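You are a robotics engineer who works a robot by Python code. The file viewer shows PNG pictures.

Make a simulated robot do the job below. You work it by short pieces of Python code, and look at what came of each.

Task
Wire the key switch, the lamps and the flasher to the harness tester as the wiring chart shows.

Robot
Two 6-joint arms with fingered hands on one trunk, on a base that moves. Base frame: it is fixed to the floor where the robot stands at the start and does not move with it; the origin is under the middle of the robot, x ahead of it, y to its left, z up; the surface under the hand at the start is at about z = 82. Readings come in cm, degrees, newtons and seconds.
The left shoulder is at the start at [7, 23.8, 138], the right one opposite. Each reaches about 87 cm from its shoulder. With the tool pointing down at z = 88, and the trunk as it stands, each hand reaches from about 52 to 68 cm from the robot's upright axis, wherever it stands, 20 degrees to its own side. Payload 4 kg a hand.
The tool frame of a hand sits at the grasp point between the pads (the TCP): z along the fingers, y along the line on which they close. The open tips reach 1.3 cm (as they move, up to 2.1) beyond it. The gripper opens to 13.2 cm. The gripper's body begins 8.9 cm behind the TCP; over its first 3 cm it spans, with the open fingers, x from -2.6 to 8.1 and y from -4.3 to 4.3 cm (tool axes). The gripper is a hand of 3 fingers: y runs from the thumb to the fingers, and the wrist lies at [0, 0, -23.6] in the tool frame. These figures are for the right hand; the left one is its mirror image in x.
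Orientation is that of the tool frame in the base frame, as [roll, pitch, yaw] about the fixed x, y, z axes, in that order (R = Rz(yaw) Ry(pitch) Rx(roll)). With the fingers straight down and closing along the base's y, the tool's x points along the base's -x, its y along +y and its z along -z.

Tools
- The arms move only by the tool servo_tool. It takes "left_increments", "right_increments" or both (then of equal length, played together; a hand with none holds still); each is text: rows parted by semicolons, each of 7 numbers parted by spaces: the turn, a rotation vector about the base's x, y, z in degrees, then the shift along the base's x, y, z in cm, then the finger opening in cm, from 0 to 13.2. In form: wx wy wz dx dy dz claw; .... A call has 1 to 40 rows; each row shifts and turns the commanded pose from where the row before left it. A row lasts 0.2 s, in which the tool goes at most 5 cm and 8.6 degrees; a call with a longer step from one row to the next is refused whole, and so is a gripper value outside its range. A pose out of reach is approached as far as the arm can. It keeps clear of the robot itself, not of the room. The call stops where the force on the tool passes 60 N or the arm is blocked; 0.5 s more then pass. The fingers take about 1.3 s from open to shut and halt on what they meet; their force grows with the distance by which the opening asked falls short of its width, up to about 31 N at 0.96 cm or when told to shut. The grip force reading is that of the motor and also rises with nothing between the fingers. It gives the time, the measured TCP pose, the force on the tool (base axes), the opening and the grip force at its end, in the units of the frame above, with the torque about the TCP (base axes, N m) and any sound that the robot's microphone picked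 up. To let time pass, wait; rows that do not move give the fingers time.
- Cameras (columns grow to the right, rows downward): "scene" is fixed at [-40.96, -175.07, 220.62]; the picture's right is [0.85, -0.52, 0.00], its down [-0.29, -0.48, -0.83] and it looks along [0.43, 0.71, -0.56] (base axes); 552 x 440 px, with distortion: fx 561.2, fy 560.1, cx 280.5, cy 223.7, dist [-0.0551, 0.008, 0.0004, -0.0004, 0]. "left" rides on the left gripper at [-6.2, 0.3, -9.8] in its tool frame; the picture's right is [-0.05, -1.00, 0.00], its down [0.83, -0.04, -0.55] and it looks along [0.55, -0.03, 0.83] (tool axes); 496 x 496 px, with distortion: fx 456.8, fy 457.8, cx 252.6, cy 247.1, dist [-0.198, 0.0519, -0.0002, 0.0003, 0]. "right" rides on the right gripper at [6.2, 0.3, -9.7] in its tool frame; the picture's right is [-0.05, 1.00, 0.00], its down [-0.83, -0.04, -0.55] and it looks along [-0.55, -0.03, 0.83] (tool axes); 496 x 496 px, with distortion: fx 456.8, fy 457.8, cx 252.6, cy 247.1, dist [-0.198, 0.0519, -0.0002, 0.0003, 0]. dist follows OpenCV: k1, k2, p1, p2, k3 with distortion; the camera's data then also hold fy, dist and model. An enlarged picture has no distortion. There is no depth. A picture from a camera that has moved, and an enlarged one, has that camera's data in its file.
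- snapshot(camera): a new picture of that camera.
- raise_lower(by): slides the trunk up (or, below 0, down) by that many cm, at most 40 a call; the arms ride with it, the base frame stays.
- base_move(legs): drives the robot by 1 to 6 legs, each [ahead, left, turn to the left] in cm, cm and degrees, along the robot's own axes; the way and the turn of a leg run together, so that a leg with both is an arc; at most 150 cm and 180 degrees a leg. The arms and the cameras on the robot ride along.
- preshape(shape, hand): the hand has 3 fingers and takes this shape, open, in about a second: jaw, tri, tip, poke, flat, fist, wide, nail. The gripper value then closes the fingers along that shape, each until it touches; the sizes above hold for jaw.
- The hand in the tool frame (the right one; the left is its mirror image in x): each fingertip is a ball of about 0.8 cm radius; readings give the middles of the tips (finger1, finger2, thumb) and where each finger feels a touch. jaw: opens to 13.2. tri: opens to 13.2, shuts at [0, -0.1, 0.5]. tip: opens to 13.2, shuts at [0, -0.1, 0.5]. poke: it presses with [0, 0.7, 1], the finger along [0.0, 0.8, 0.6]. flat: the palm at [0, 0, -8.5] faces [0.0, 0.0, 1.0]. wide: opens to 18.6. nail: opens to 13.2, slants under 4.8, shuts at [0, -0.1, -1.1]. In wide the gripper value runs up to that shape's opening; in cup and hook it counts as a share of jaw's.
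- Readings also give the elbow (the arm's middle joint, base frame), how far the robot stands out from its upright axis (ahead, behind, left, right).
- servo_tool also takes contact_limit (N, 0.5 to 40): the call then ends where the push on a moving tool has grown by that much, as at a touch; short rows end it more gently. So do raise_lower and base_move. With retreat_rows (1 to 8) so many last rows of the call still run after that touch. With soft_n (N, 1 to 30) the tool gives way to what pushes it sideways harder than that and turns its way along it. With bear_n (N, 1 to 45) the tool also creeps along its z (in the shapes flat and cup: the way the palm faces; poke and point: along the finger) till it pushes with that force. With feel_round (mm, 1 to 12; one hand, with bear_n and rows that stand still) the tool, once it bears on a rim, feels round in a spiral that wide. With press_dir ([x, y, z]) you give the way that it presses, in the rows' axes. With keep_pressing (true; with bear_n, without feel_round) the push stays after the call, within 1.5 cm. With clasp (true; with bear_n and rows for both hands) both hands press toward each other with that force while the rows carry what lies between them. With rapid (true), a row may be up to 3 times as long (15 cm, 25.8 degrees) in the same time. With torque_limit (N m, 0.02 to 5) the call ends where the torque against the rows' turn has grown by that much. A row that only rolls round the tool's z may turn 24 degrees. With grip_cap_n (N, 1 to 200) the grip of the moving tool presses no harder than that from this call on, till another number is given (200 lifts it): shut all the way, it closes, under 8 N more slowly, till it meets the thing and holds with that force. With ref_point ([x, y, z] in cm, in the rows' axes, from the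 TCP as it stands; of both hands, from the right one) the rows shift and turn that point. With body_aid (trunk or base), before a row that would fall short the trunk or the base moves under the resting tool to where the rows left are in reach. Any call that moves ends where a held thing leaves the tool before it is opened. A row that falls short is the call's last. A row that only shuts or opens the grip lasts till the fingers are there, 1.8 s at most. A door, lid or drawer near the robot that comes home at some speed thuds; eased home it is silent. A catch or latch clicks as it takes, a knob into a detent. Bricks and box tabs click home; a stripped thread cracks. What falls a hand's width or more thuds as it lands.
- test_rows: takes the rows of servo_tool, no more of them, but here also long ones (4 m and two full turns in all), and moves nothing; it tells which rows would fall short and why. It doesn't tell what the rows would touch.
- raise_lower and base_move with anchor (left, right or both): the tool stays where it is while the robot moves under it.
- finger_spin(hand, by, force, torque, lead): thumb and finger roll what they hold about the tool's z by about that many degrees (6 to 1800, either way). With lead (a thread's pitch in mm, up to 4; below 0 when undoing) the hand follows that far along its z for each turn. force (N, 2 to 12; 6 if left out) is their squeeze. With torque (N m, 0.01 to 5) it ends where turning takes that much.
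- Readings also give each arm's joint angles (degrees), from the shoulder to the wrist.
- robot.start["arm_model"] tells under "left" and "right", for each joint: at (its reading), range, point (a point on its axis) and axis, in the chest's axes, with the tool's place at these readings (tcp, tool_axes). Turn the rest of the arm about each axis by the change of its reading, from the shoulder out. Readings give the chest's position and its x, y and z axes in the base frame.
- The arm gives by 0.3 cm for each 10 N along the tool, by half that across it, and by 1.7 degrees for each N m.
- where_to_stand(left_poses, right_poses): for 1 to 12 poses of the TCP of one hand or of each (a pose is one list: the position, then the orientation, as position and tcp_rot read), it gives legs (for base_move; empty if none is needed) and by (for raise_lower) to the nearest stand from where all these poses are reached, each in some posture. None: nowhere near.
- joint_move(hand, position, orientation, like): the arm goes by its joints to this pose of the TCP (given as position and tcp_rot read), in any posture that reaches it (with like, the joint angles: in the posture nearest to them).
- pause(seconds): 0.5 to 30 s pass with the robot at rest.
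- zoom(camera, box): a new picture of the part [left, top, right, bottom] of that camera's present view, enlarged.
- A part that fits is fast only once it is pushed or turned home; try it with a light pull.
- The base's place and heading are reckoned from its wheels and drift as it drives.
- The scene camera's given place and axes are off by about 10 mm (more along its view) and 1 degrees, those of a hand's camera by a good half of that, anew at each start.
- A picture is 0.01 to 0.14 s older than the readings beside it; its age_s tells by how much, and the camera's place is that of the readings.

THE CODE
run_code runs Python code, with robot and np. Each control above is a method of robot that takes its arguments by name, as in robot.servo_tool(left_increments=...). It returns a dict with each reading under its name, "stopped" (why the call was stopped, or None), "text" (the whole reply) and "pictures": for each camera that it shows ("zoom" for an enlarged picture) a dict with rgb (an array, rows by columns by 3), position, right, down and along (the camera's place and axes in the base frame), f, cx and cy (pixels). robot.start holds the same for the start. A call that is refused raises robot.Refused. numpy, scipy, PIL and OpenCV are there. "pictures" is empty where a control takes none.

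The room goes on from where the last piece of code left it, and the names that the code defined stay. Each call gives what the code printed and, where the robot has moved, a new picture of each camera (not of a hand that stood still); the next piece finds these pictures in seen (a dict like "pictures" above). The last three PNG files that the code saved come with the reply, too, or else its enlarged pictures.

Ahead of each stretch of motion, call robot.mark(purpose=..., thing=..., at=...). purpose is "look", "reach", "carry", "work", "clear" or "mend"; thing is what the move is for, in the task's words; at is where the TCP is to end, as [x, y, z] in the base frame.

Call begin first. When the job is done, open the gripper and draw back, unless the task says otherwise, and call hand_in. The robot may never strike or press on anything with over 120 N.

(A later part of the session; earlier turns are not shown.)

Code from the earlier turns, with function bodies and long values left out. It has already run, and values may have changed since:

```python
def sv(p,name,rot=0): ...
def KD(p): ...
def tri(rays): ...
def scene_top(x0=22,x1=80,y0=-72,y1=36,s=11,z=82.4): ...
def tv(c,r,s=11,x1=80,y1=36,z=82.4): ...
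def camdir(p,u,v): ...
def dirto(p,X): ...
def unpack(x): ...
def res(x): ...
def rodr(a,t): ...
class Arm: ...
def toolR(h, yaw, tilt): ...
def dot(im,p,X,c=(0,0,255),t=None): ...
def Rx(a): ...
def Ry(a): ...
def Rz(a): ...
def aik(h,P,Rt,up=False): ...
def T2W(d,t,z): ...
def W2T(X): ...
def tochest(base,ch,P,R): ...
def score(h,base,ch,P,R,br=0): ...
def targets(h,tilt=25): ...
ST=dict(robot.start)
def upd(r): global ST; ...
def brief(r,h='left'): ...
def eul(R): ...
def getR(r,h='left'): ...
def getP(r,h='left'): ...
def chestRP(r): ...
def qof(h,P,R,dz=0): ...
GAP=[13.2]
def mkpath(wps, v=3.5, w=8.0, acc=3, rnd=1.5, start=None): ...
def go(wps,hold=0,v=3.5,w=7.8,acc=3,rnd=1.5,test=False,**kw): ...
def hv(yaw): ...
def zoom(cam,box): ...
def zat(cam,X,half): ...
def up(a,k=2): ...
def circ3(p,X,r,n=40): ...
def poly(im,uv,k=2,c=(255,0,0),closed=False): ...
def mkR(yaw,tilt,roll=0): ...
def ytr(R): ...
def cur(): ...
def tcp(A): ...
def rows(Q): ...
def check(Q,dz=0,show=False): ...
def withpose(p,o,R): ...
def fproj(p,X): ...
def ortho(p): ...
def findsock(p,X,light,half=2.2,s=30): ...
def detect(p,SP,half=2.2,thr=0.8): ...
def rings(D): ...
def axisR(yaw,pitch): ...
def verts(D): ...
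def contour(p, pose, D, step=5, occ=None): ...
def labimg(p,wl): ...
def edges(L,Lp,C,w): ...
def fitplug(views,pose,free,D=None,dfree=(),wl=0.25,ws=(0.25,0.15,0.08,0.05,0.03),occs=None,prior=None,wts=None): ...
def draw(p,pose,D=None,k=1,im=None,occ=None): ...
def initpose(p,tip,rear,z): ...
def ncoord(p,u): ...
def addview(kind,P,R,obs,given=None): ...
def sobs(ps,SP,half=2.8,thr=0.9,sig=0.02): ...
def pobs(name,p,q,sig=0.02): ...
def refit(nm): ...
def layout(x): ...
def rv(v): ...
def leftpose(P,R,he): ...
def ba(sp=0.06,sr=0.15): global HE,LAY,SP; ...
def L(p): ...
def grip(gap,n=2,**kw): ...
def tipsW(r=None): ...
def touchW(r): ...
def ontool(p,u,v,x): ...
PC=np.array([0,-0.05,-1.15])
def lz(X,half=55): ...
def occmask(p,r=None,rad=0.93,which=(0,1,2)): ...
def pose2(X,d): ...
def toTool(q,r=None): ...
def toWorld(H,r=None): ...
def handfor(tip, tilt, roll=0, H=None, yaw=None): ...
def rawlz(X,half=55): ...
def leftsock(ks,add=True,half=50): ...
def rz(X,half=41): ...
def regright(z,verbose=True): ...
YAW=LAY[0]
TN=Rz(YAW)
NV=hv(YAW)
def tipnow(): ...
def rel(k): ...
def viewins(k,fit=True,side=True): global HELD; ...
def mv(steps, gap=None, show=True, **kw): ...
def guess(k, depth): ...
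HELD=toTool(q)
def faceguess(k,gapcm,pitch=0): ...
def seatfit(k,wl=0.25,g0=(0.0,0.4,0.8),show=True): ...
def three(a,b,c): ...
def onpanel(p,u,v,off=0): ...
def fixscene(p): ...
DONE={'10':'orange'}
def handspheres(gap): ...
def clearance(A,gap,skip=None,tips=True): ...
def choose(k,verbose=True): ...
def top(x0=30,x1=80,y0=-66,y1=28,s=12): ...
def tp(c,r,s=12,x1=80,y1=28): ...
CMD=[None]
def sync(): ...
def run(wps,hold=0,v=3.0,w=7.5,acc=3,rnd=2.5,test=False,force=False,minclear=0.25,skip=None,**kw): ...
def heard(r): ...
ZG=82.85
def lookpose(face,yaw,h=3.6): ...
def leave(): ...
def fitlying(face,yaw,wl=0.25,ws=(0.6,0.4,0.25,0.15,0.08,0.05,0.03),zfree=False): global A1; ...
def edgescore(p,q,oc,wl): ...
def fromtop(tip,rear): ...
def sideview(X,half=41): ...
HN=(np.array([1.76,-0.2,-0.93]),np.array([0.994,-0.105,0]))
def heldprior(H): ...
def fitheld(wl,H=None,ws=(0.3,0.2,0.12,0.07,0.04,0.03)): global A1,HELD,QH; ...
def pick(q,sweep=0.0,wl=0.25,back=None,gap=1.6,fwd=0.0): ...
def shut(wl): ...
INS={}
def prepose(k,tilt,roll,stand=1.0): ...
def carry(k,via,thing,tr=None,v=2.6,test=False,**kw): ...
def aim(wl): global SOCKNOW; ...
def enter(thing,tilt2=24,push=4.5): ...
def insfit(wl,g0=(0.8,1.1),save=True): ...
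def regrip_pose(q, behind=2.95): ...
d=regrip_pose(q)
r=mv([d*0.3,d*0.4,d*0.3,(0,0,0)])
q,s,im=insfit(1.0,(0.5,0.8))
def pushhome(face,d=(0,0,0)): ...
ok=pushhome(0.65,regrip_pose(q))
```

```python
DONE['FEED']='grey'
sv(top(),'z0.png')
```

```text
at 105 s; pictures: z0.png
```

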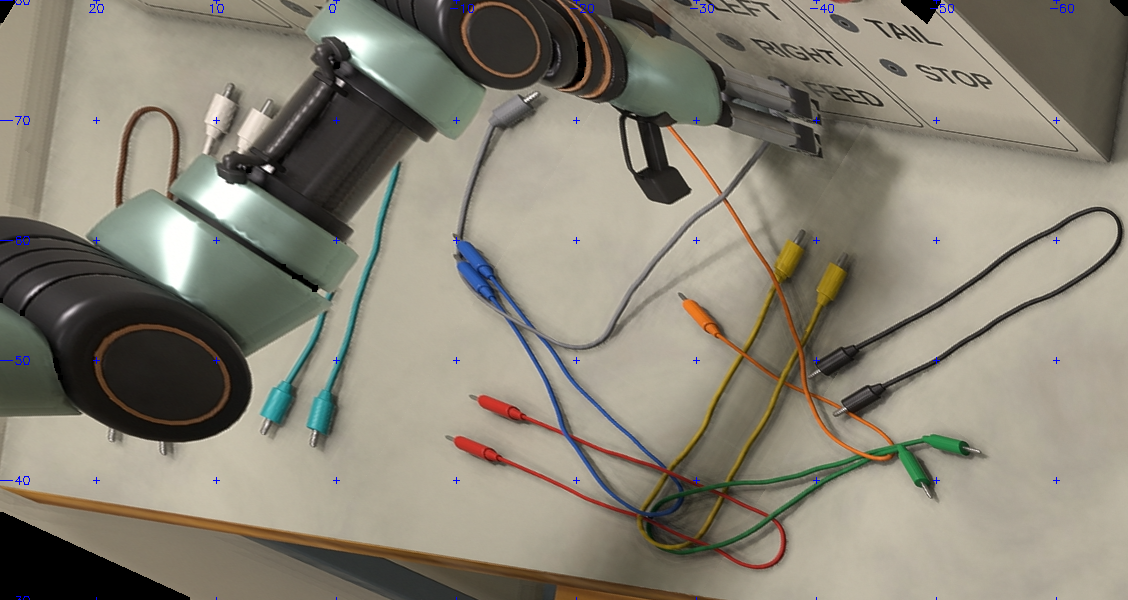

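```python
def leave():
    sync(); c=CMD[0]; F=max(0,-W2T(ST['left_force'])[0]); CMD[0]=np.r_[c[:3]+NV*min(F/16,1.0),c[3:]]
    zt_=mkR(*c[3:6])[:,2]
    return [np.r_[c[:3]-0.3*NV,c[3:6],1.2],np.r_[c[:3]-1.6*zt_-0.8*NV,c[3:6],1.3],np.r_[c[:3]-4*zt_-3*NV,c[3],c[4]-4,c[5]*0.7,1.6]]
face,yaw=fromtop((541,91),(494,126)); print(face,yaw,W2T(face))
ctr=face-1.3*hv(yaw); yh=YAW-14
LP=np.r_[ctr[:2]-1.6*hv(yh)[:2],86.6,yh,6,0,3.6]
w=leave()+[np.r_[T2W(67,-20,92),yh,12,0,2.5],np.r_[T2W(67.5,-9,91),yh,8,0,3.2],LP]
robot.mark(purpose='reach',thing='grey lead, second plug',at=list(tcp(np.r_[ctr[:2],ZG,yh,3,0]).round(1)))
r=run(w,skip='FEED',hold=1)
q=fitlying(face,yaw,wl=1.0); print(W2T(q[:3]))
sv(np.hstack([draw(A1,q,occ=occmask(A1)),sideview(SP['FEED']-2*NV)]),'z0.png')
```

```text
[ 71.54 -15.9   82.54] -53.325650330426825 [73.14 -4.58 82.54]
t 109.1 16 rows err [-0.07 -0.21  0.02 -0.01  0.4   0.3 ] F [-0.4, -0.2, 0.4] gap 3.47 stop None []
lying [ 71.45 -16.07  82.54 -56.5    0.  ] score 0.84 free fit [ 71.29 -16.02  82.77 -55.86  -1.24] 0.9
[73.08 -4.76 82.54]
at 109 s; pictures: scene, left, z0.png
```

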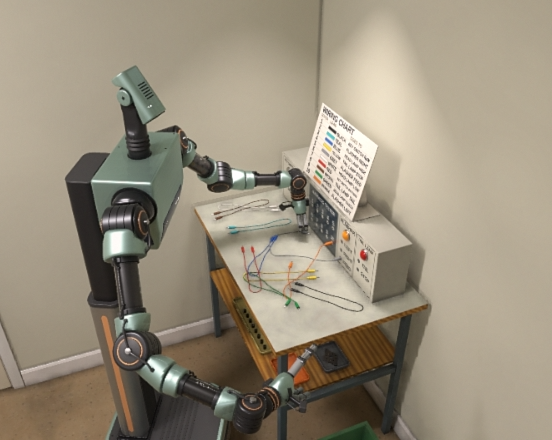

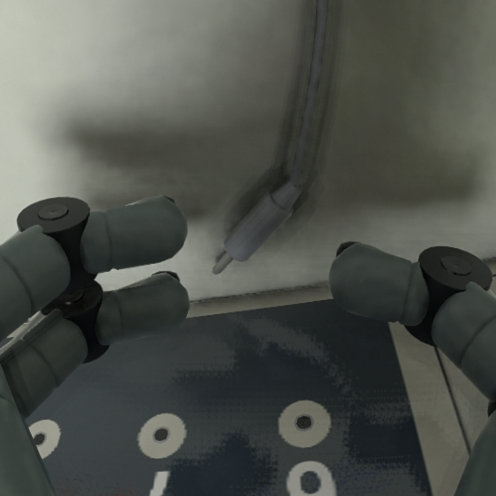

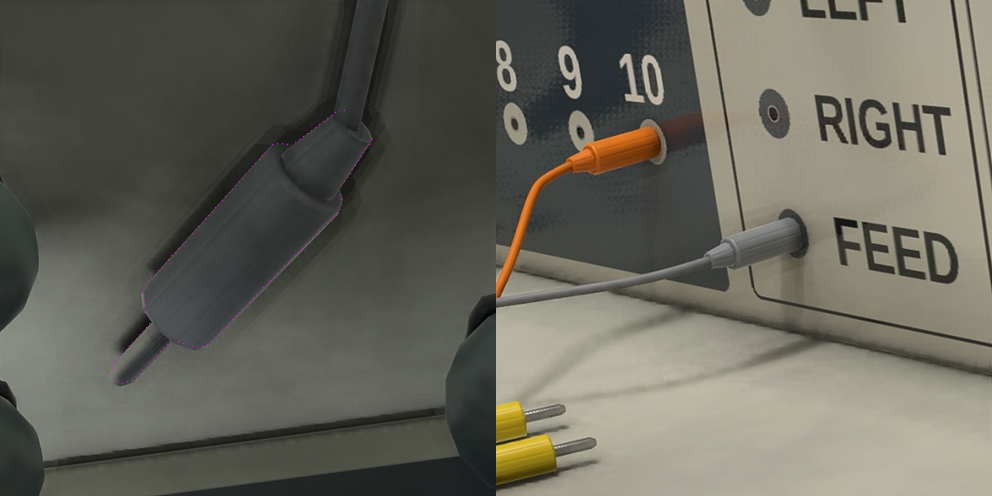

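```python
ctr=q[:3]-1.25*hv(q[3])
for dy in (-15,-22,-28,-34,-40):
    y=YAW+dy; mis=abs(q[3]-y); gp=1.55+2.3*np.sin(np.radians(mis))
    print(dy,round(gp,2),[round(clearance(np.r_[ctr[:2]-0.7*hv(y)[:2],ZG,y,t,0],gp)['panel'],2) for t in (0,2,4)])
```

```text
-15 2.79 [np.float64(-0.55), np.float64(0.21), np.float64(0.66)]
-22 2.54 [np.float64(-0.57), np.float64(0.16), np.float64(0.64)]
-28 2.32 [np.float64(-0.6), np.float64(0.09), np.float64(0.62)]
-34 2.09 [np.float64(-0.63), np.float64(0.02), np.float64(0.13)]
-40 1.85 [np.float64(-0.67), np.float64(-0.42), np.float64(-0.33)]
at 109 s; pictures: none, as the robot has not moved
```

```python
y=YAW-29; g=ctr[:2]-0.7*hv(y)[:2]
run([np.r_[g,84.7,y,4,0,2.4],np.r_[g,83.0,y,3,0,2.4]],v=0.75,w=4,acc=2,rnd=0.4,minclear=0.1)
r=upd(robot.servo_tool(left_increments=';'.join([f'0 0 0 0 0 0 2.4']*2),bear_n=3)); print(tipsW()[:,2],r.get('left_touch'),r['left_force'])
print(shut(1.0))
```

```text
t 111.4 9 rows err [ 0.02  0.23  0.04  0.14 -0.1  -0.3 ] F [0.7, 0.0, -0.1] gap 2.35 stop None []
[82.82 82.81 82.9 ] [None, None, [-0.45, -1.68, -0.28]] [-0.1, 0.3, 1.5]
shut: gap 0.64 gf 4.9 [[-1.21, 0.84, -1.13], [1.25, 0.93, -1.02], [-0.08, -1.46, -1.11]]
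held [ 1.69 -0.37 -0.97] yaw/pitch in hand [ 5.87 -3.51] score 0.94
True
at 113 s; pictures: scene, left, z0.png
```

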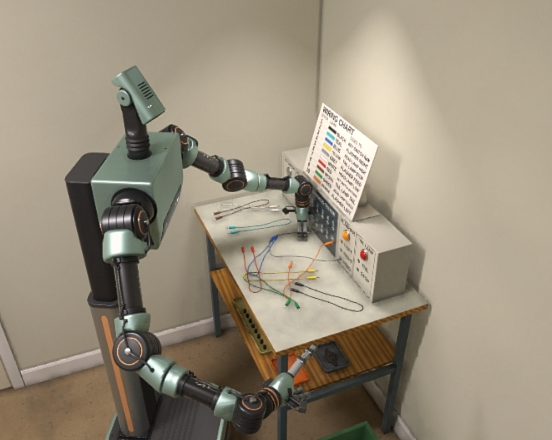

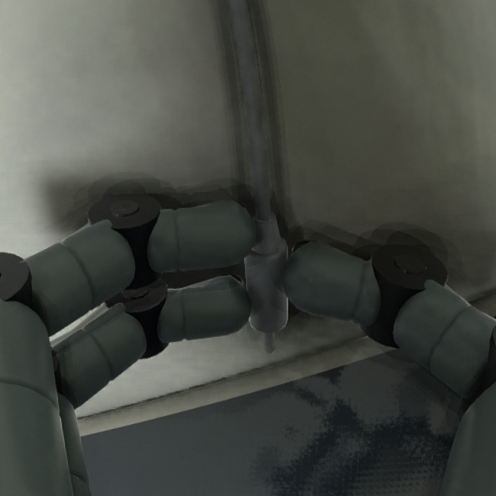

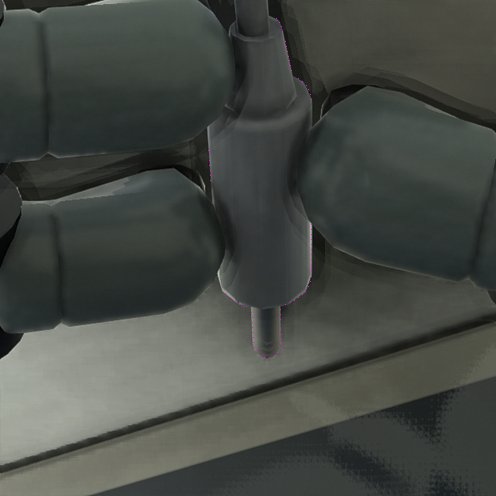

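```python
def carry(k,via,thing,tr=None,v=2.6,test=False,lift=(0,0,3.0),**kw):
    tilt,roll=tr or choose(k); INS.update(k=k,tilt=tilt,roll=roll); A=prepose(k,tilt,roll); c=CMD[0]
    w=[np.r_[c[:3]+T2W(*lift),c[3:],0]]
    for p in via:   # (d,t,z,share of the turn)
        w.append(np.r_[T2W(*p[:3]),c[3:]+(A[3:]-c[3:])*p[3],0])
    w+=[np.r_[A[:3]-2.5*NV+[0,0,1.0],A[3:],0],np.r_[A,0]]
    if not test: robot.mark(purpose='carry',thing=thing,at=list(tcp(A).round(1)))
    return run(w,v=v,acc=4,hold=1,test=test,**kw)
r=carry('5',[(66.5,-8,93,0.6),(66,-17,96,0.95)],'grey plug to tester 5',lift=(-1.5,0,3))
print(aim(1.0))
```

```text
5 (13, 0, {'panel': 0.67, 'lamp': 3.14, 'plug': 5.25})
t 116.7 17 rows err [-0.13  0.07 -0.4  -0.   -0.2  -0.  ] F [0.3, -0.6, -0.7] gap 0.5 stop None []
held [ 1.65 -0.44 -1.17] yaw/pitch in hand [9.46 0.76] score 0.76
socket 5 0.85 off model [-0.   -0.05 -0.2 ] tip rel [-1.24  0.27  0.32] plug yaw/pitch 3.8 13.4 gap 0.5
True
at 117 s; pictures: scene, left, z0.png
```

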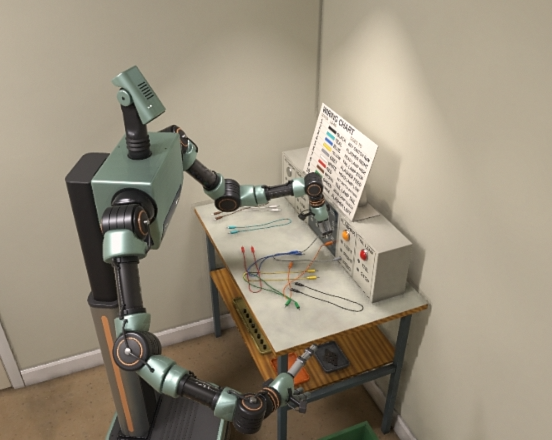

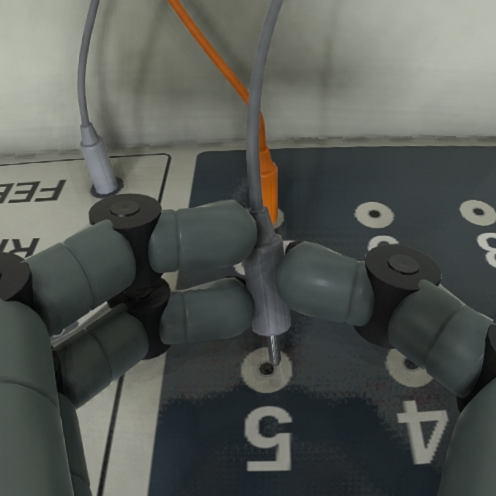

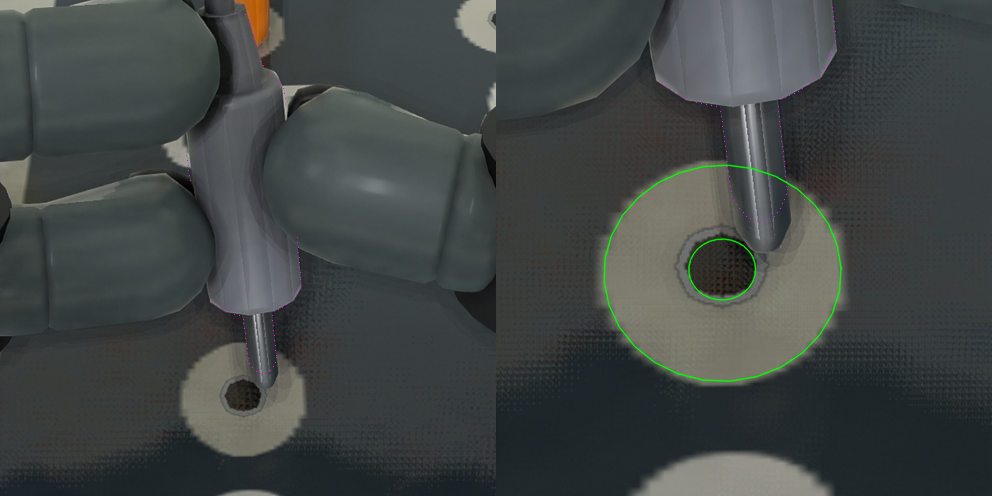

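```python
def fitheld(wl,H=None,ws=(0.25,0.15,0.08,0.05,0.03),pitches=(0,6,12,-6),dxs=(0,-0.3,0.3)):
    global HELD,A1,QH
    H=H or HN; w=toWorld(H); A1=lz(w[:3]-0.5*axisR(*w[3:5])[:,0],100); oc=occmask(A1); res=[]
    piv=H[0]-1.75*H[1]
    for dp in pitches:
        d=Ry(dp)@H[1]
        for dx in (dxs if dp==0 else (0,)):
            H2=(piv+(1.75+dx)*d,d)
            try: q,_,e=fitplug([A1],toWorld(H2),[0,1,2,3,4],occs=[oc],ws=ws,wl=wl,prior=heldprior(H2)); s=edgescore(A1,q,oc,wl)
            except Exception as ex: continue
            res.append((s,q))
    res.sort(key=lambda a:-a[0]); s,QH=res[0]; HELD=toTool(QH)
    print('held',HELD[0],'yaw/pitch in hand',np.degrees(np.arcsin(-HELD[1][1:])),'scores',[(round(a,2),round(float(np.degrees(np.arcsin(-toTool(b)[1][2]))))) for a,b in res[:4]]); return draw(A1,QH,occ=oc),s
print(aim(1.0))
```

```text
held [ 1.78 -0.46 -1.1 ] yaw/pitch in hand [9.79 9.12] scores [(0.91, 9), (0.9, 10), (0.9, 9), (0.9, 9)]
socket 5 0.85 off model [ 0.   -0.05 -0.2 ] tip rel [-1.16  0.29  0.48] plug yaw/pitch 4.6 21.7 gap 0.5
True
at 117 s; pictures: z0.png
```

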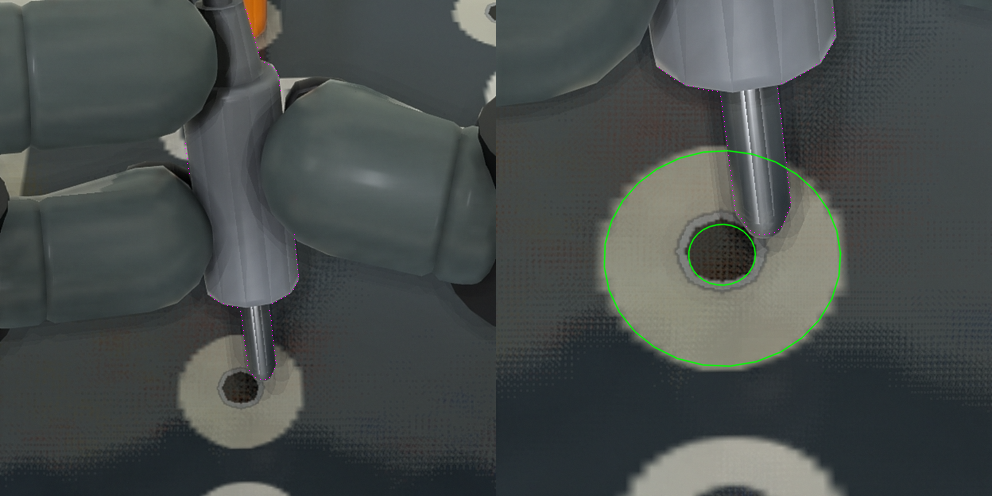

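```python
def enter(thing,tilt2=24,push=4.5,tilt1=None):
    k=INS['k']; robot.mark(purpose='work',thing=thing,at=list((SP[k]-2.4*NV-[0,0,1]).round(1)))
    t1=tilt1 or INS['tilt']; c=cur(); A=handfor(SOCKNOW-0.3*NV+[0,0,0.07],t1,INS['roll'])
    if abs(A[3]-c[3])<1.5 and abs(A[4]-c[4])<1: A=np.r_[c[:3]+SOCKNOW-0.3*NV+[0,0,0.07]-tipnow(),c[3:]]
    a=np.r_[W2T(A[:3]-c[:3]),A[4]-c[4],A[5]-c[5],A[3]-c[3]]
    r=mv([a*0.3,a*0.4,a*0.3,(0.2,0,-0.03),(0.17,0,-0.02),(0.15,0,0)],contact_limit=3.5)
    d=TN.T@mkR(*A[3:])@HELD[1]; up_=3.15*np.array([0,d[1],d[2]])+[0,0,0.08]; dt=tilt2-A[4]; n=5 if d[2]<0.28 else 6
    wt=np.arange(1,n+1)/np.arange(1,n+1).sum()
    r=mv([np.r_[up_/n,dt*w] for w in wt]+[(0,0,0)],bear_n=push,press_dir=list(NV),grip_cap_n=6)
    INS['thumb']=W2T(tipsW()[2]-SOCKNOW); print('thumb rel',INS['thumb']); return r
r=enter('grey plug into tester 5',tilt1=10.5,push=5); q,s,im=insfit(1.0)
```

```text
t 118.5 moved [ 1.32 -0.08 -0.13] ytr [-19.1  10.9   0. ] F [-2.46  0.22 -0.7 ] gap 0.5 gf 5.1 stop None []
t 120.4 moved [-0.3  -0.05  0.96] ytr [-18.86  23.7    0.09] F [-7.89  0.58 -2.1 ] gap 0.37 gf 6.3 stop None []
thumb rel [-3.02  1.02  0.44]
face rel [-1.3  -0.07  0.04] yaw/pitch 0.6 6.7 score 0.9
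at 120 s; pictures: scene, left, z0.png
```

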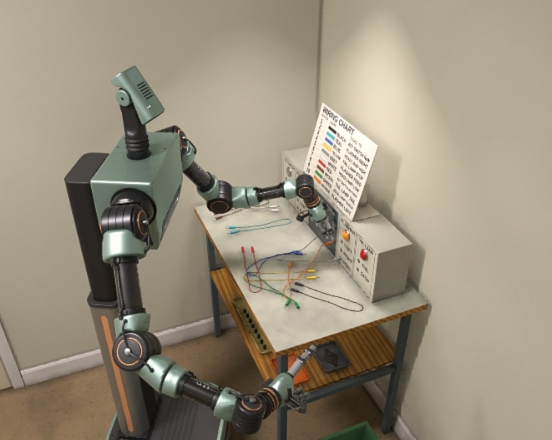

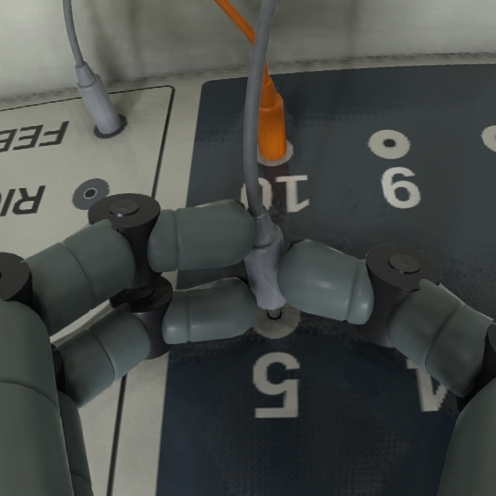

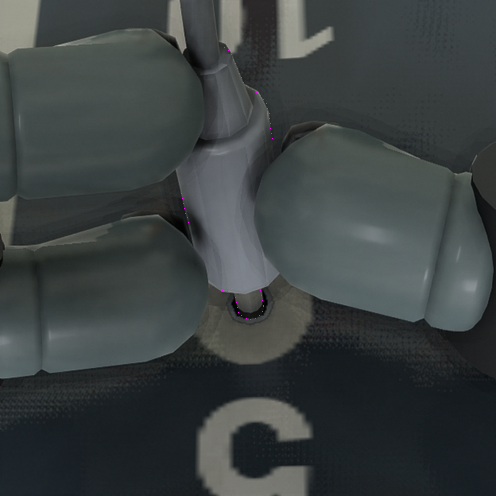

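```python
def level(q,push=5,n=3,extra=3):
    d=3.0*np.array([0,np.sin(np.radians(q[3]-YAW)),np.sin(np.radians(q[4]))])
    return mv([d/n]*n+[(0,0,0)]*extra,bear_n=push,press_dir=list(NV),grip_cap_n=8)
r=level(q,6); q,s,im=insfit(1.0); print(W2T(tipsW()[2]-SOCKNOW))
```

```text
t 122.0 moved [0.17 0.17 0.39] ytr [-19.06  24.     0.09] F [-4.2   0.96  0.  ] gap 0.2 gf 5.2 stop None []
face rel [-1.1   0.02 -0.03] yaw/pitch -0.1 0.8 score 0.95
[-2.99  1.04  1.04]
at 122 s; pictures: scene, left, z0.png
```

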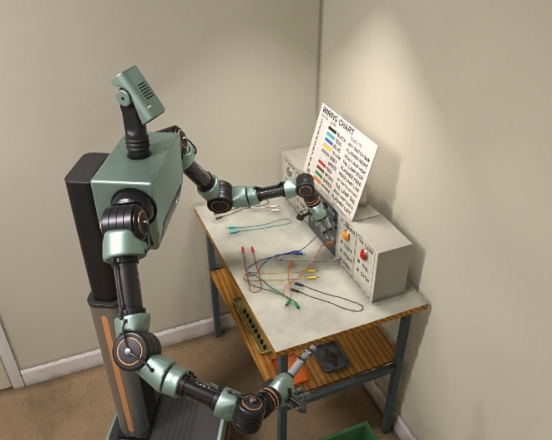

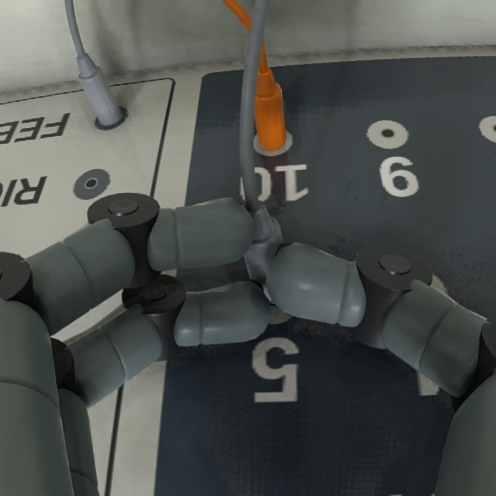

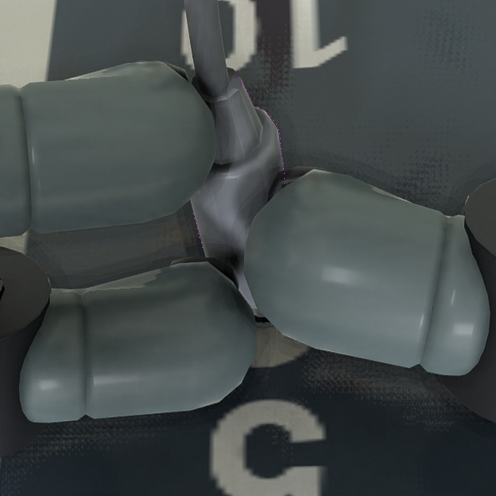

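```python
r=mv([(0.15,0,-0.03)]*3+[(0,0,0)],contact_limit=6,grip_cap_n=5); q,s,im=insfit(1.0); print(W2T(tipsW()[2]-SOCKNOW),r.get('left_touch'))
```

```text
t 123.3 moved [ 0.17 -0.09 -0.03] ytr [-19.06  23.7    0.09] F [-2.3  -0.16  1.  ] gap 0.21 gf 5.1 stop stopped in row 4 (left hand): the force on the tool changed by as much as was asked; the commanded pose now lies on the row's line, as far along as the tool got []
face rel [-0.96 -0.04 -0.02] yaw/pitch 0.7 1.0 score 0.93
[-2.75  0.88  0.97] [[-1.0, 0.54, -0.26], None, [-0.42, -0.48, -0.45]]
at 123 s; pictures: scene, z0.png
```

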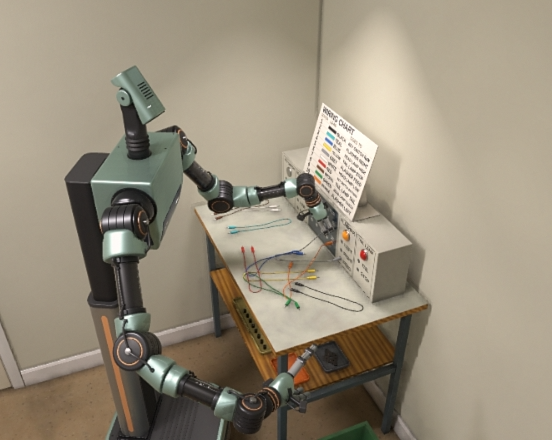

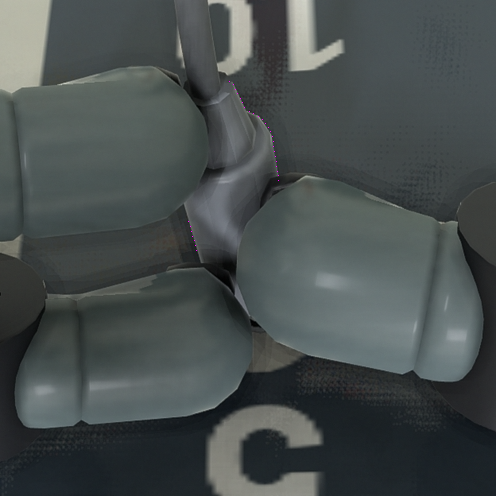

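```python
def regrip(q,wl,behind=3.0):
    c=cur(); F=max(0,-W2T(ST['left_force'])[0]); CMD[0]=np.r_[c[:3]+NV*F/20,c[3:]]
    ang=np.array([YAW-4.5+0.0,24,INS['roll']]); R=mkR(*ang)
    if INS['roll']: ang[0]=handfor(SOCKNOW,24,INS['roll'],(np.zeros(3),np.array([np.cos(.42),-0.08,np.sin(.42)])))[3]; R=mkR(*ang)
    tgt=np.r_[q[:3]-behind*axisR(*q[3:5])[:,0]-R@(np.array([0,-0.12,-1.2])-PC),ang]
    Q=np.array([np.r_[CMD[0],GAP[0]],np.r_[c,1.25]]+[np.r_[c+(tgt-c)*u,1.25] for u in (0.25,0.65,1,1)])
    upd(robot.servo_tool(left_increments=';'.join(rows(Q)))); GAP[0]=1.25
    g=-W2T(q[:3]-SOCKNOW)[0]; q2,s,im=insfit(wl,(g,g+0.25,max(g-0.25,0.1)))
    c=cur(); d=W2T(q2[:3]-behind*axisR(*q2[3:5])[:,0]-(c[:3]+mkR(*c[3:])@(np.array([0,-0.12,-1.2])-PC))); print('todo',d)
    return q2,s,d
def finish(q,wl):
    q2,s,d=regrip(q,wl); g=-W2T(q2[:3]-SOCKNOW)[0]
    if s<0.55 or np.abs(d).max()>0.6 or abs(q2[4])>9 or g>1.2: print('LOOK'); return False
    ok=pushhome(g,d if np.abs(d).max()>0.2 else (0,0,0))
    if ok: DONE[INS['k']]=INS.get('colour')
    else: sv(lz(SOCKNOW-1.5*NV,100)['rgb'],'z1.png')
    return ok
INS['colour']='grey'; ok=finish(q,1.0); print(ok)
if ok: sv(top(),'z0.png')
```

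```text
face rel [-0.86 -0.01  0.08] yaw/pitch 0.6 3.8 score 0.9
todo [ 0.24  0.04 -0.01]
t 129.4 moved [ 0.9  -0.04  0.11] ytr [-13.42  24.     0.18] F [-20.47   2.04   3.3 ] gap 0.23 gf 6.0 stop None ['heard: snap']
thumb rel [-3.72  1.19 -0.23] -> [-2.77  1.06  0.07] ['heard: snap'] [-0.04 -0.19  0.09]
True
at 130 s; pictures: scene, left, z0.png
```

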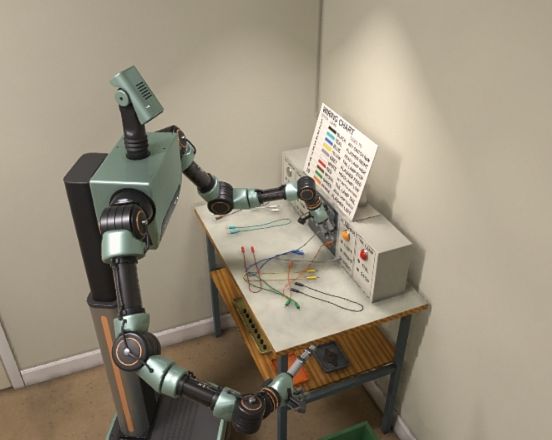

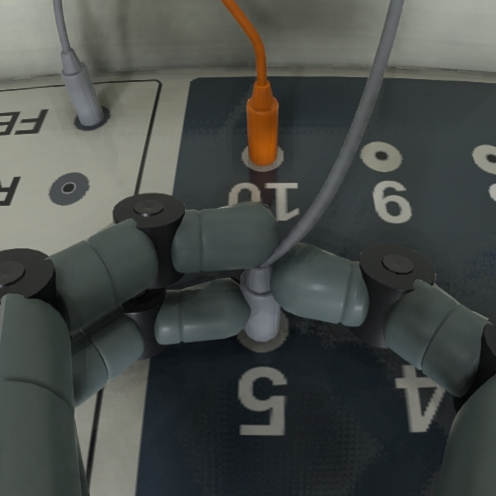

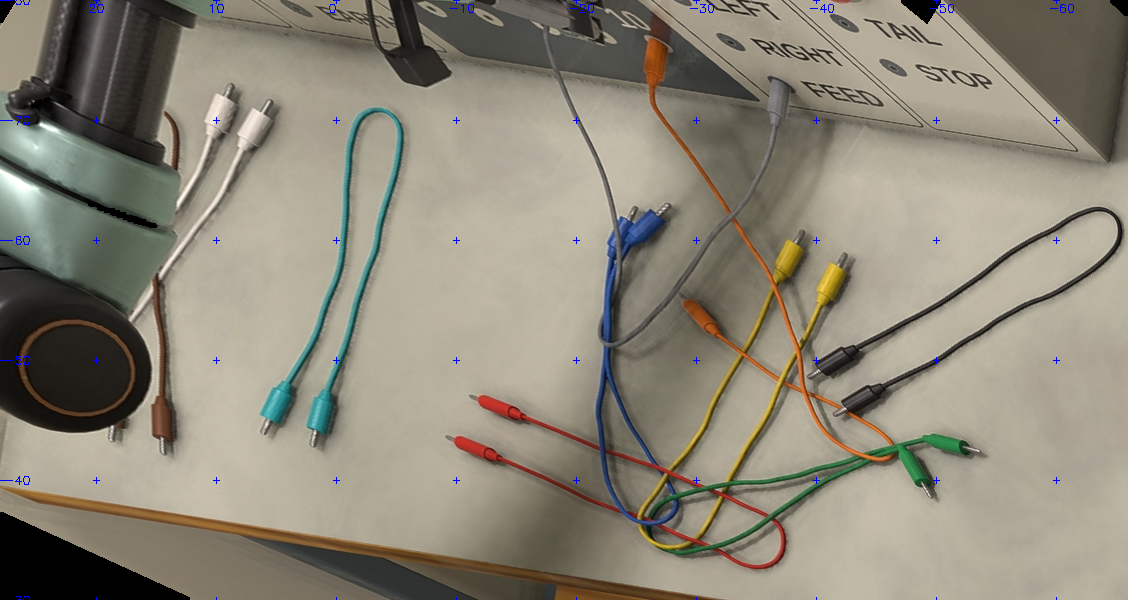

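```python
def reach(face,yaw,thing,via=(),wl=0.25,skip=None,h=3.6,gap=1.6,fromsock=True,test=False,**kw):
    LP=lookpose(face,yaw,h); LP[6]=gap
    w=leave() if fromsock else []
    c=w[-1] if w else np.r_[CMD[0],GAP[0]]
    for p in via: w.append(np.r_[T2W(*p[:3]),c[3:6]+(LP[3:6]-c[3:6])*p[3],gap])
    w+=[np.r_[LP[:2],LP[2]+2.5,LP[3:]],LP]
    if test: return run(w,skip=skip or INS.get('k'),test=True)
    robot.mark(purpose='reach',thing=thing,at=list(tcp(np.r_[LP[:2],ZG,LP[3:6]]).round(1)))
    run(w,skip=skip or INS.get('k'),hold=1,**kw)
    q=fitlying(face,yaw,wl)
    if fromsock: sv(np.hstack([draw(A1,q,occ=occmask(A1)),sideview(SP[INS['k']]-2*NV)]),'z0.png')
    return q
face,yaw=fromtop((844,253),(821,308)); print(face,yaw)
q=reach(face,yaw,'yellow lead, first plug',via=[(64,-28,97,0.6)])
```

```text
[ 57.52 -41.75  82.54] -22.69379494509222
t 132.2 13 rows err [-0.39 -0.06 -0.06 -0.01  0.3  -0.2 ] F [-0.1, 0.4, 0.0] gap 1.47 stop None []
lying [ 57.64 -42.12  82.54 -26.75   0.  ] score 0.87 free fit [ 57.43 -42.04  82.87 -26.59  -0.8 ] 0.94
at 132 s; pictures: scene, left, z0.png
```

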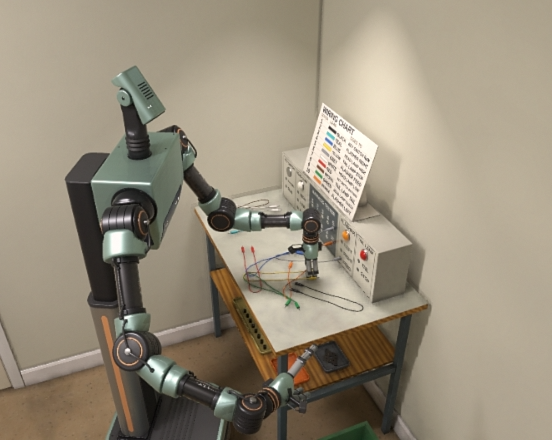

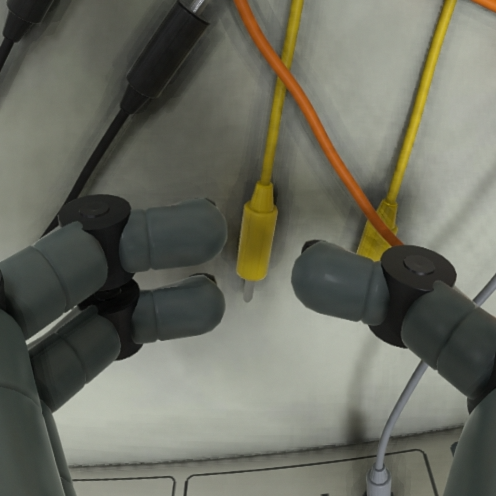

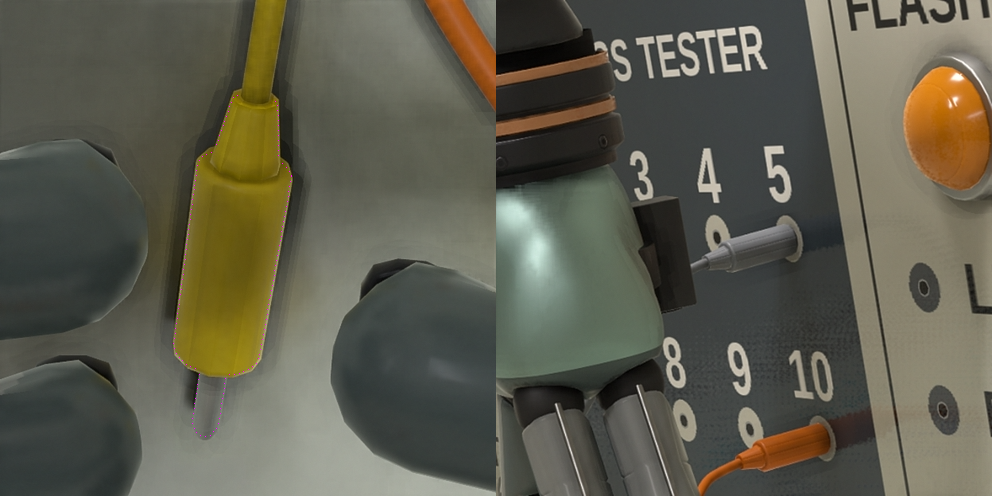

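```python
def choose(k,verbose=True):
    H=(np.array([1.75,-0.2,-0.95]),np.array([0.994,-0.11,0])); res=[]
    for tilt in (13,15,17):
        for roll in (0,-6,6,-12,12,-18,18,-24,24):
            A=handfor(SP[k]+0.2*NV,tilt,roll,H); c1=clearance(A,0.7,k)
            B=np.r_[SP[k]-2.45*NV+[0,0,0.3],A[3],tilt+3,roll]; c2=clearance(B,1.25,k)
            C=np.r_[SP[k]-2.8*NV,A[3],23,roll]; c3=clearance(C,0.5,k)
            m={n:min(c1[n],c2[n],c3[n]) for n in c1}; sc_=min(min(m.values()),0.4)-0.004*abs(roll)-0.012*(tilt-13)
            res.append((sc_,tilt,roll,{n:round(float(v),2) for n,v in m.items()}))
    res.sort(key=lambda a:-a[0])
    if verbose: print(k,res[0][1:])
    return res[0][1],res[0][2]
INS['colour']='yellow'
if pick(q,-1.3):
    r=carry('STOP',[(62,-37,90,0.5)],'yellow plug to TAIL LAMP STOP',grip_cap_n=9)
    print(aim(0.25))
```

```text
t 134.3 9 rows err [ 0.08  0.05 -0.06  0.25 -0.2   0.  ] F [-0.6, 1.0, -0.5] gap 1.48 stop None []
down: tips z [82.96 82.9  82.97] touch [None, [1.21, 1.59, -0.33], [0.01, -1.45, -0.29]] F [-0.8, 0.5, 1.7]
shut: gap 0.83 gf 5.2 [[-1.18, 1.11, -1.03], [1.23, 1.22, -1.04], [0.02, -1.2, -1.27]]
held [ 1.53 -0.03 -1.06] yaw/pitch in hand [ 0.85 -0.8 ] scores [(0.9, -1), (0.9, 0), (0.9, 0), (0.9, 0)]
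STOP (13, -6, {'panel': 0.6, 'lamp': 0.63, 'plug': 8.28})
t 138.8 13 rows err [-0.05  0.05 -0.33  0.05  0.07  0.15] F [0.1, 1.4, -0.6] gap 0.57 stop None []
held [ 1.61 -0.11 -0.92] yaw/pitch in hand [2.3  0.82] scores [(0.96, 1), (0.95, 1), (0.95, 1), (0.95, 1)]
socket STOP 0.87 off model [ 0.   -0.06 -0.05] tip rel [-0.95  0.21 -0.12] plug yaw/pitch 1.7 13.6 gap 0.57
True
at 139 s; pictures: scene, left, z0.png
```

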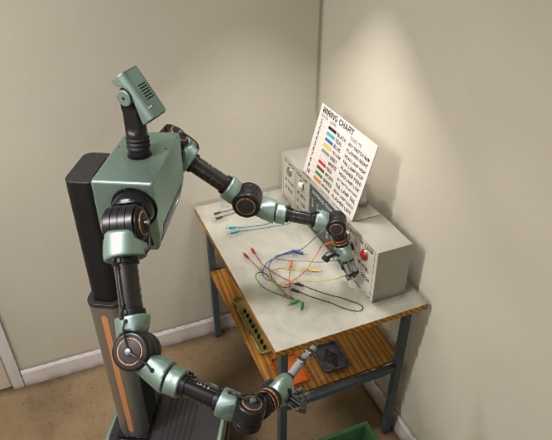

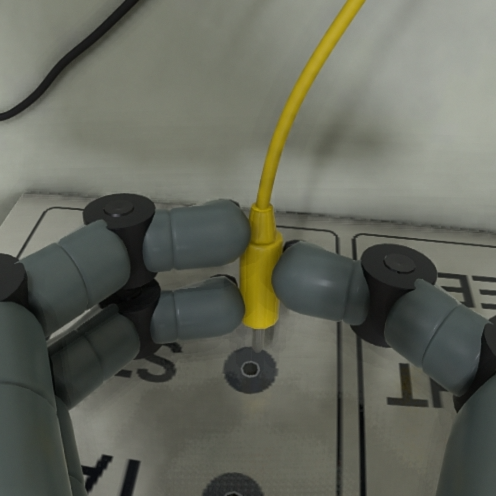

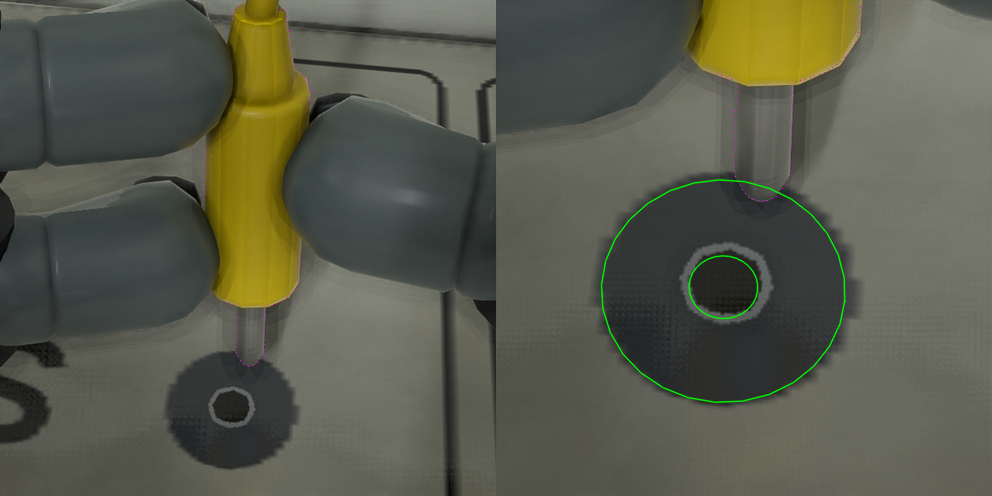

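```python
def enter(thing,push=5,tilt1=None):
    k=INS['k']; robot.mark(purpose='work',thing=thing,at=list((SP[k]-2.4*NV-[0,0,1]).round(1)))
    t1=tilt1 or INS['tilt']; c=cur(); A=handfor(SOCKNOW-0.3*NV+[0,0,0.07],t1,INS['roll'])
    if abs(A[3]-c[3])<1.5 and abs(A[4]-c[4])<1: A=np.r_[c[:3]+SOCKNOW-0.3*NV+[0,0,0.07]-tipnow(),c[3:]]
    a=np.r_[W2T(A[:3]-c[:3]),A[4]-c[4],A[5]-c[5],A[3]-c[3]]
    r=mv([a*0.35,a*0.4,a*0.25,(0.2,0,-0.03),(0.17,0,-0.02),(0.15,0,0)],contact_limit=3.5,show=False); f1=W2T(r['left_force'])
    d=TN.T@mkR(*A[3:])@HELD[1]; up_=3.1*np.array([0,d[1],d[2]])+0.15*TN.T@Rz(YAW)@Rx(INS['roll'])@np.array([0,0,1.]); n=4 if d[2]<0.28 else 6
    print('mouth F',f1,end=' ')
    return mv([np.r_[up_/n,3/n]]*n+[(0,0,0)]*3,bear_n=push,press_dir=list(NV),grip_cap_n=7)
def insert(thing,wl,tilt1=None,entered=False):
    if not entered: enter(thing,tilt1=tilt1)
    for it in range(4):
        q,s,im=insfit(wl); g=-W2T(q[:3]-SOCKNOW)[0]
        tip=W2T(q[:3]+g*axisR(*q[3:5])[:,0]-SOCKNOW)
        if s<0.6 or np.abs(tip[1:]).max()>0.3: print('LOOK',tip); return False
        if g<1.0: break
        if it==3: print('LOOK: not going in'); return False
        if abs(q[4])>3 or abs(q[3]-YAW)>3: level(q,6,2,3)
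        else: mv([((g-0.9+0.25)/3,0,0)]*3+[(0,0,0)],contact_limit=7)
    ok=finish(q,wl)
    if ok: sv(top(),'z0.png')
    return ok
print(insert('yellow plug into TAIL LAMP STOP',0.25))
```

```text
mouth F [-2.55  0.1   0.2 ] t 142.5 moved [0.1  0.12 0.88] ytr [-12.87  15.69  -5.97] F [-3.65  1.35 -1.5 ] gap 0.49 gf 7.4 stop None []
face rel [-1.07  0.06  0.04] yaw/pitch -1.0 0.7 score 0.86
t 143.5 moved [ 0.38 -0.06 -0.14] ytr [-12.87  15.69  -5.97] F [-5.13  0.41 -0.1 ] gap 0.48 gf 6.8 stop None []
face rel [-0.82  0.02 -0.01] yaw/pitch -0.2 1.0 score 0.76
face rel [-0.81  0.   -0.  ] yaw/pitch -0.6 1.8 score 0.93
todo [ 0.09 -0.04 -0.21]
t 149.1 moved [ 0.5  -0.19 -0.25] ytr [-13.8   23.84  -6.13] F [-10.95   1.41   0.4 ] gap 0.5 gf 6.1 stop None []
thumb rel [-3.53  1.08 -0.21] -> [-3.1   1.07 -0.32] [] [ 0.   -0.2   0.01]
False
at 149 s; pictures: scene, left, z0.png, z1.png
```

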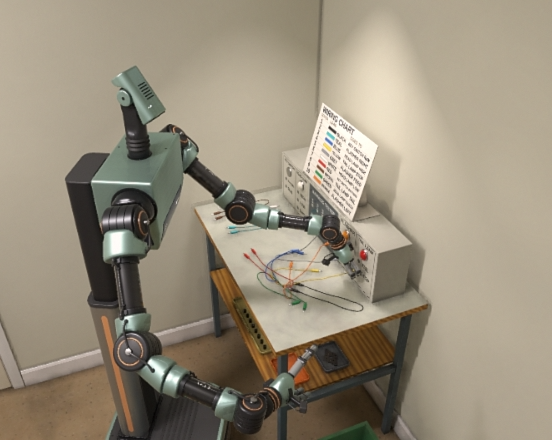

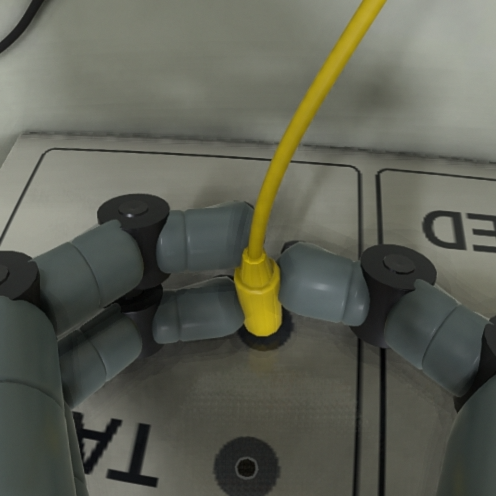

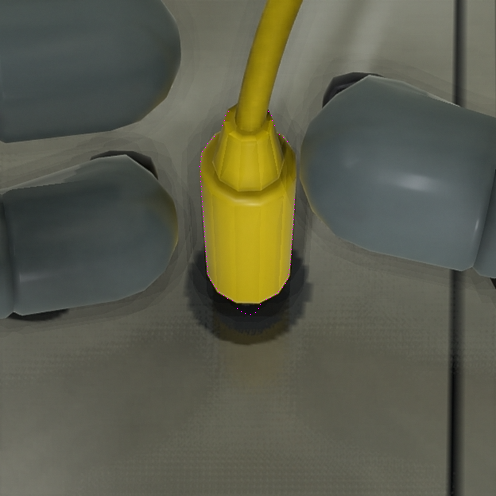

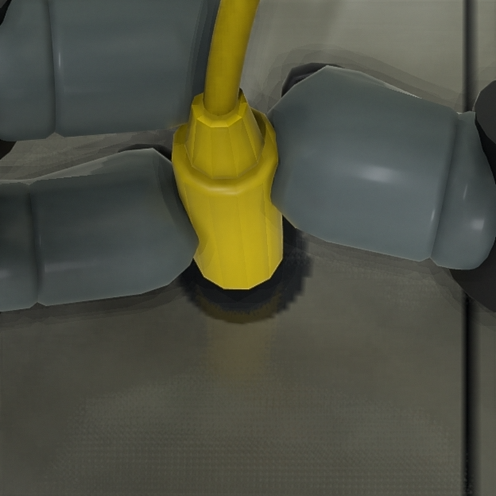

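```python
q,s,im=insfit(0.25,(0.1,0.4,0.7)); print([W2T(t-SOCKNOW) for t in tipsW()],[None if t is None else W2T(t-SOCKNOW) for t in touchW(ST)],toTool(q))
```

```text
face rel [-1.37 -0.1   0.01] yaw/pitch 2.0 -1.5 score 0.8
[array([-4.3 , -0.92, -0.69]), array([-2.07, -1.25,  0.16]), array([-3.1 ,  1.07, -0.32])] [array([-4.  , -0.46, -0.46]), array([-2.11, -0.69, -0.04]), array([-2.92,  0.35, -0.36])] (array([ 1.77, -0.22, -0.8 ]), array([ 0.9 , -0.12,  0.41]))
at 150 s; pictures: z0.png
```

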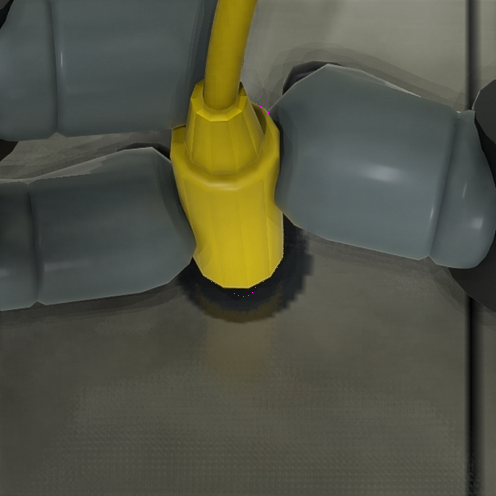

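```python
RG=np.array([0,-0.12,-1.05])
def regrip(q,wl,behind=3.08):
    c=cur(); F=max(0,-W2T(ST['left_force'])[0]); CMD[0]=np.r_[c[:3]+NV*F/16,c[3:]]
    ang=np.array([handfor(SOCKNOW,23,INS['roll'],(np.zeros(3),np.array([np.cos(.4),-0.08,np.sin(.4)])))[3],23,INS['roll']]); R=mkR(*ang)
    g=-W2T(q[:3]-SOCKNOW)[0]
    tgt=np.r_[q[:3]-behind*NV-R@(RG-PC),ang]
    Q=np.array([np.r_[CMD[0],GAP[0]],np.r_[c,1.25]]+[np.r_[c+(tgt-c)*u,1.25] for u in (0.25,0.65,1,1)])
    upd(robot.servo_tool(left_increments=';'.join(rows(Q)))); GAP[0]=1.25
    q2,s,im=insfit(wl,(g,g+0.25,max(g-0.25,0.1)))
    c=cur(); d=W2T(q2[:3]-behind*axisR(*q2[3:5])[:,0]-(c[:3]+mkR(*c[3:])@(RG-PC))); print('todo',d)
    return q2,s,d
def pushhome(face,d=(0,0,0)):
    d=np.array(d,float)
    if np.linalg.norm(d)>0.12: mv([d,(0,0,0)],show=False)
    r=mv([(0,0,0)],gap=0,grip_cap_n=7,show=False); t0=W2T(tipsW()[2]-SOCKNOW)
    L_=face+0.9; n=int(np.ceil(L_/0.25)); r=mv([(L_/n,0,0)]*n+[(0,0,0)],contact_limit=26,show=False); h=heard(r)
    if not h and not r['stopped'] and -W2T(r['left_force'])[0]<18:
        print('  F',W2T(r['left_force'])); r=mv([(0.25,0,0)]*3+[(0,0,0)],contact_limit=14,show=False); h=heard(r)
    print('thumb rel',t0,'->',W2T(tipsW()[2]-SOCKNOW),'F',W2T(r['left_force']),h)
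    return any('snap' in x for x in h)
def finish(q,wl):
    q2,s,d=regrip(q,wl); g=-W2T(q2[:3]-SOCKNOW)[0]
    if s<0.55 or np.abs(d).max()>0.7 or abs(q2[4])>9 or g>1.25: print('LOOK'); return False
    need=d[0]<-0.15 or d[0]>0.45 or abs(d[1])>0.25 or d[2]>0.2 or d[2]<-0.35
    ok=pushhome(g+(0 if need else d[0]),d if need else (0,0,0))
    if ok: DONE[INS['k']]=INS.get('colour')
    else: sv(lz(SOCKNOW-1.5*NV,100)['rgb'],'z1.png')
    return ok
ok=finish(np.r_[SOCKNOW-0.72*NV+[0,0,0.05],YAW,0],0.25); print(ok)
if ok: sv(top(),'z0.png')
```

```text
face rel [-0.41  0.05  0.06] yaw/pitch 0.2 0.1 score 0.93
todo [-0.04 -0.14 -0.25]
thumb rel [-3.42  1.41  0.2 ] -> [-2.91  1.22  0.02] F [-12.09   0.93   0.7 ] ['heard: snap']
True
at 154 s; pictures: scene, left, z0.png
```

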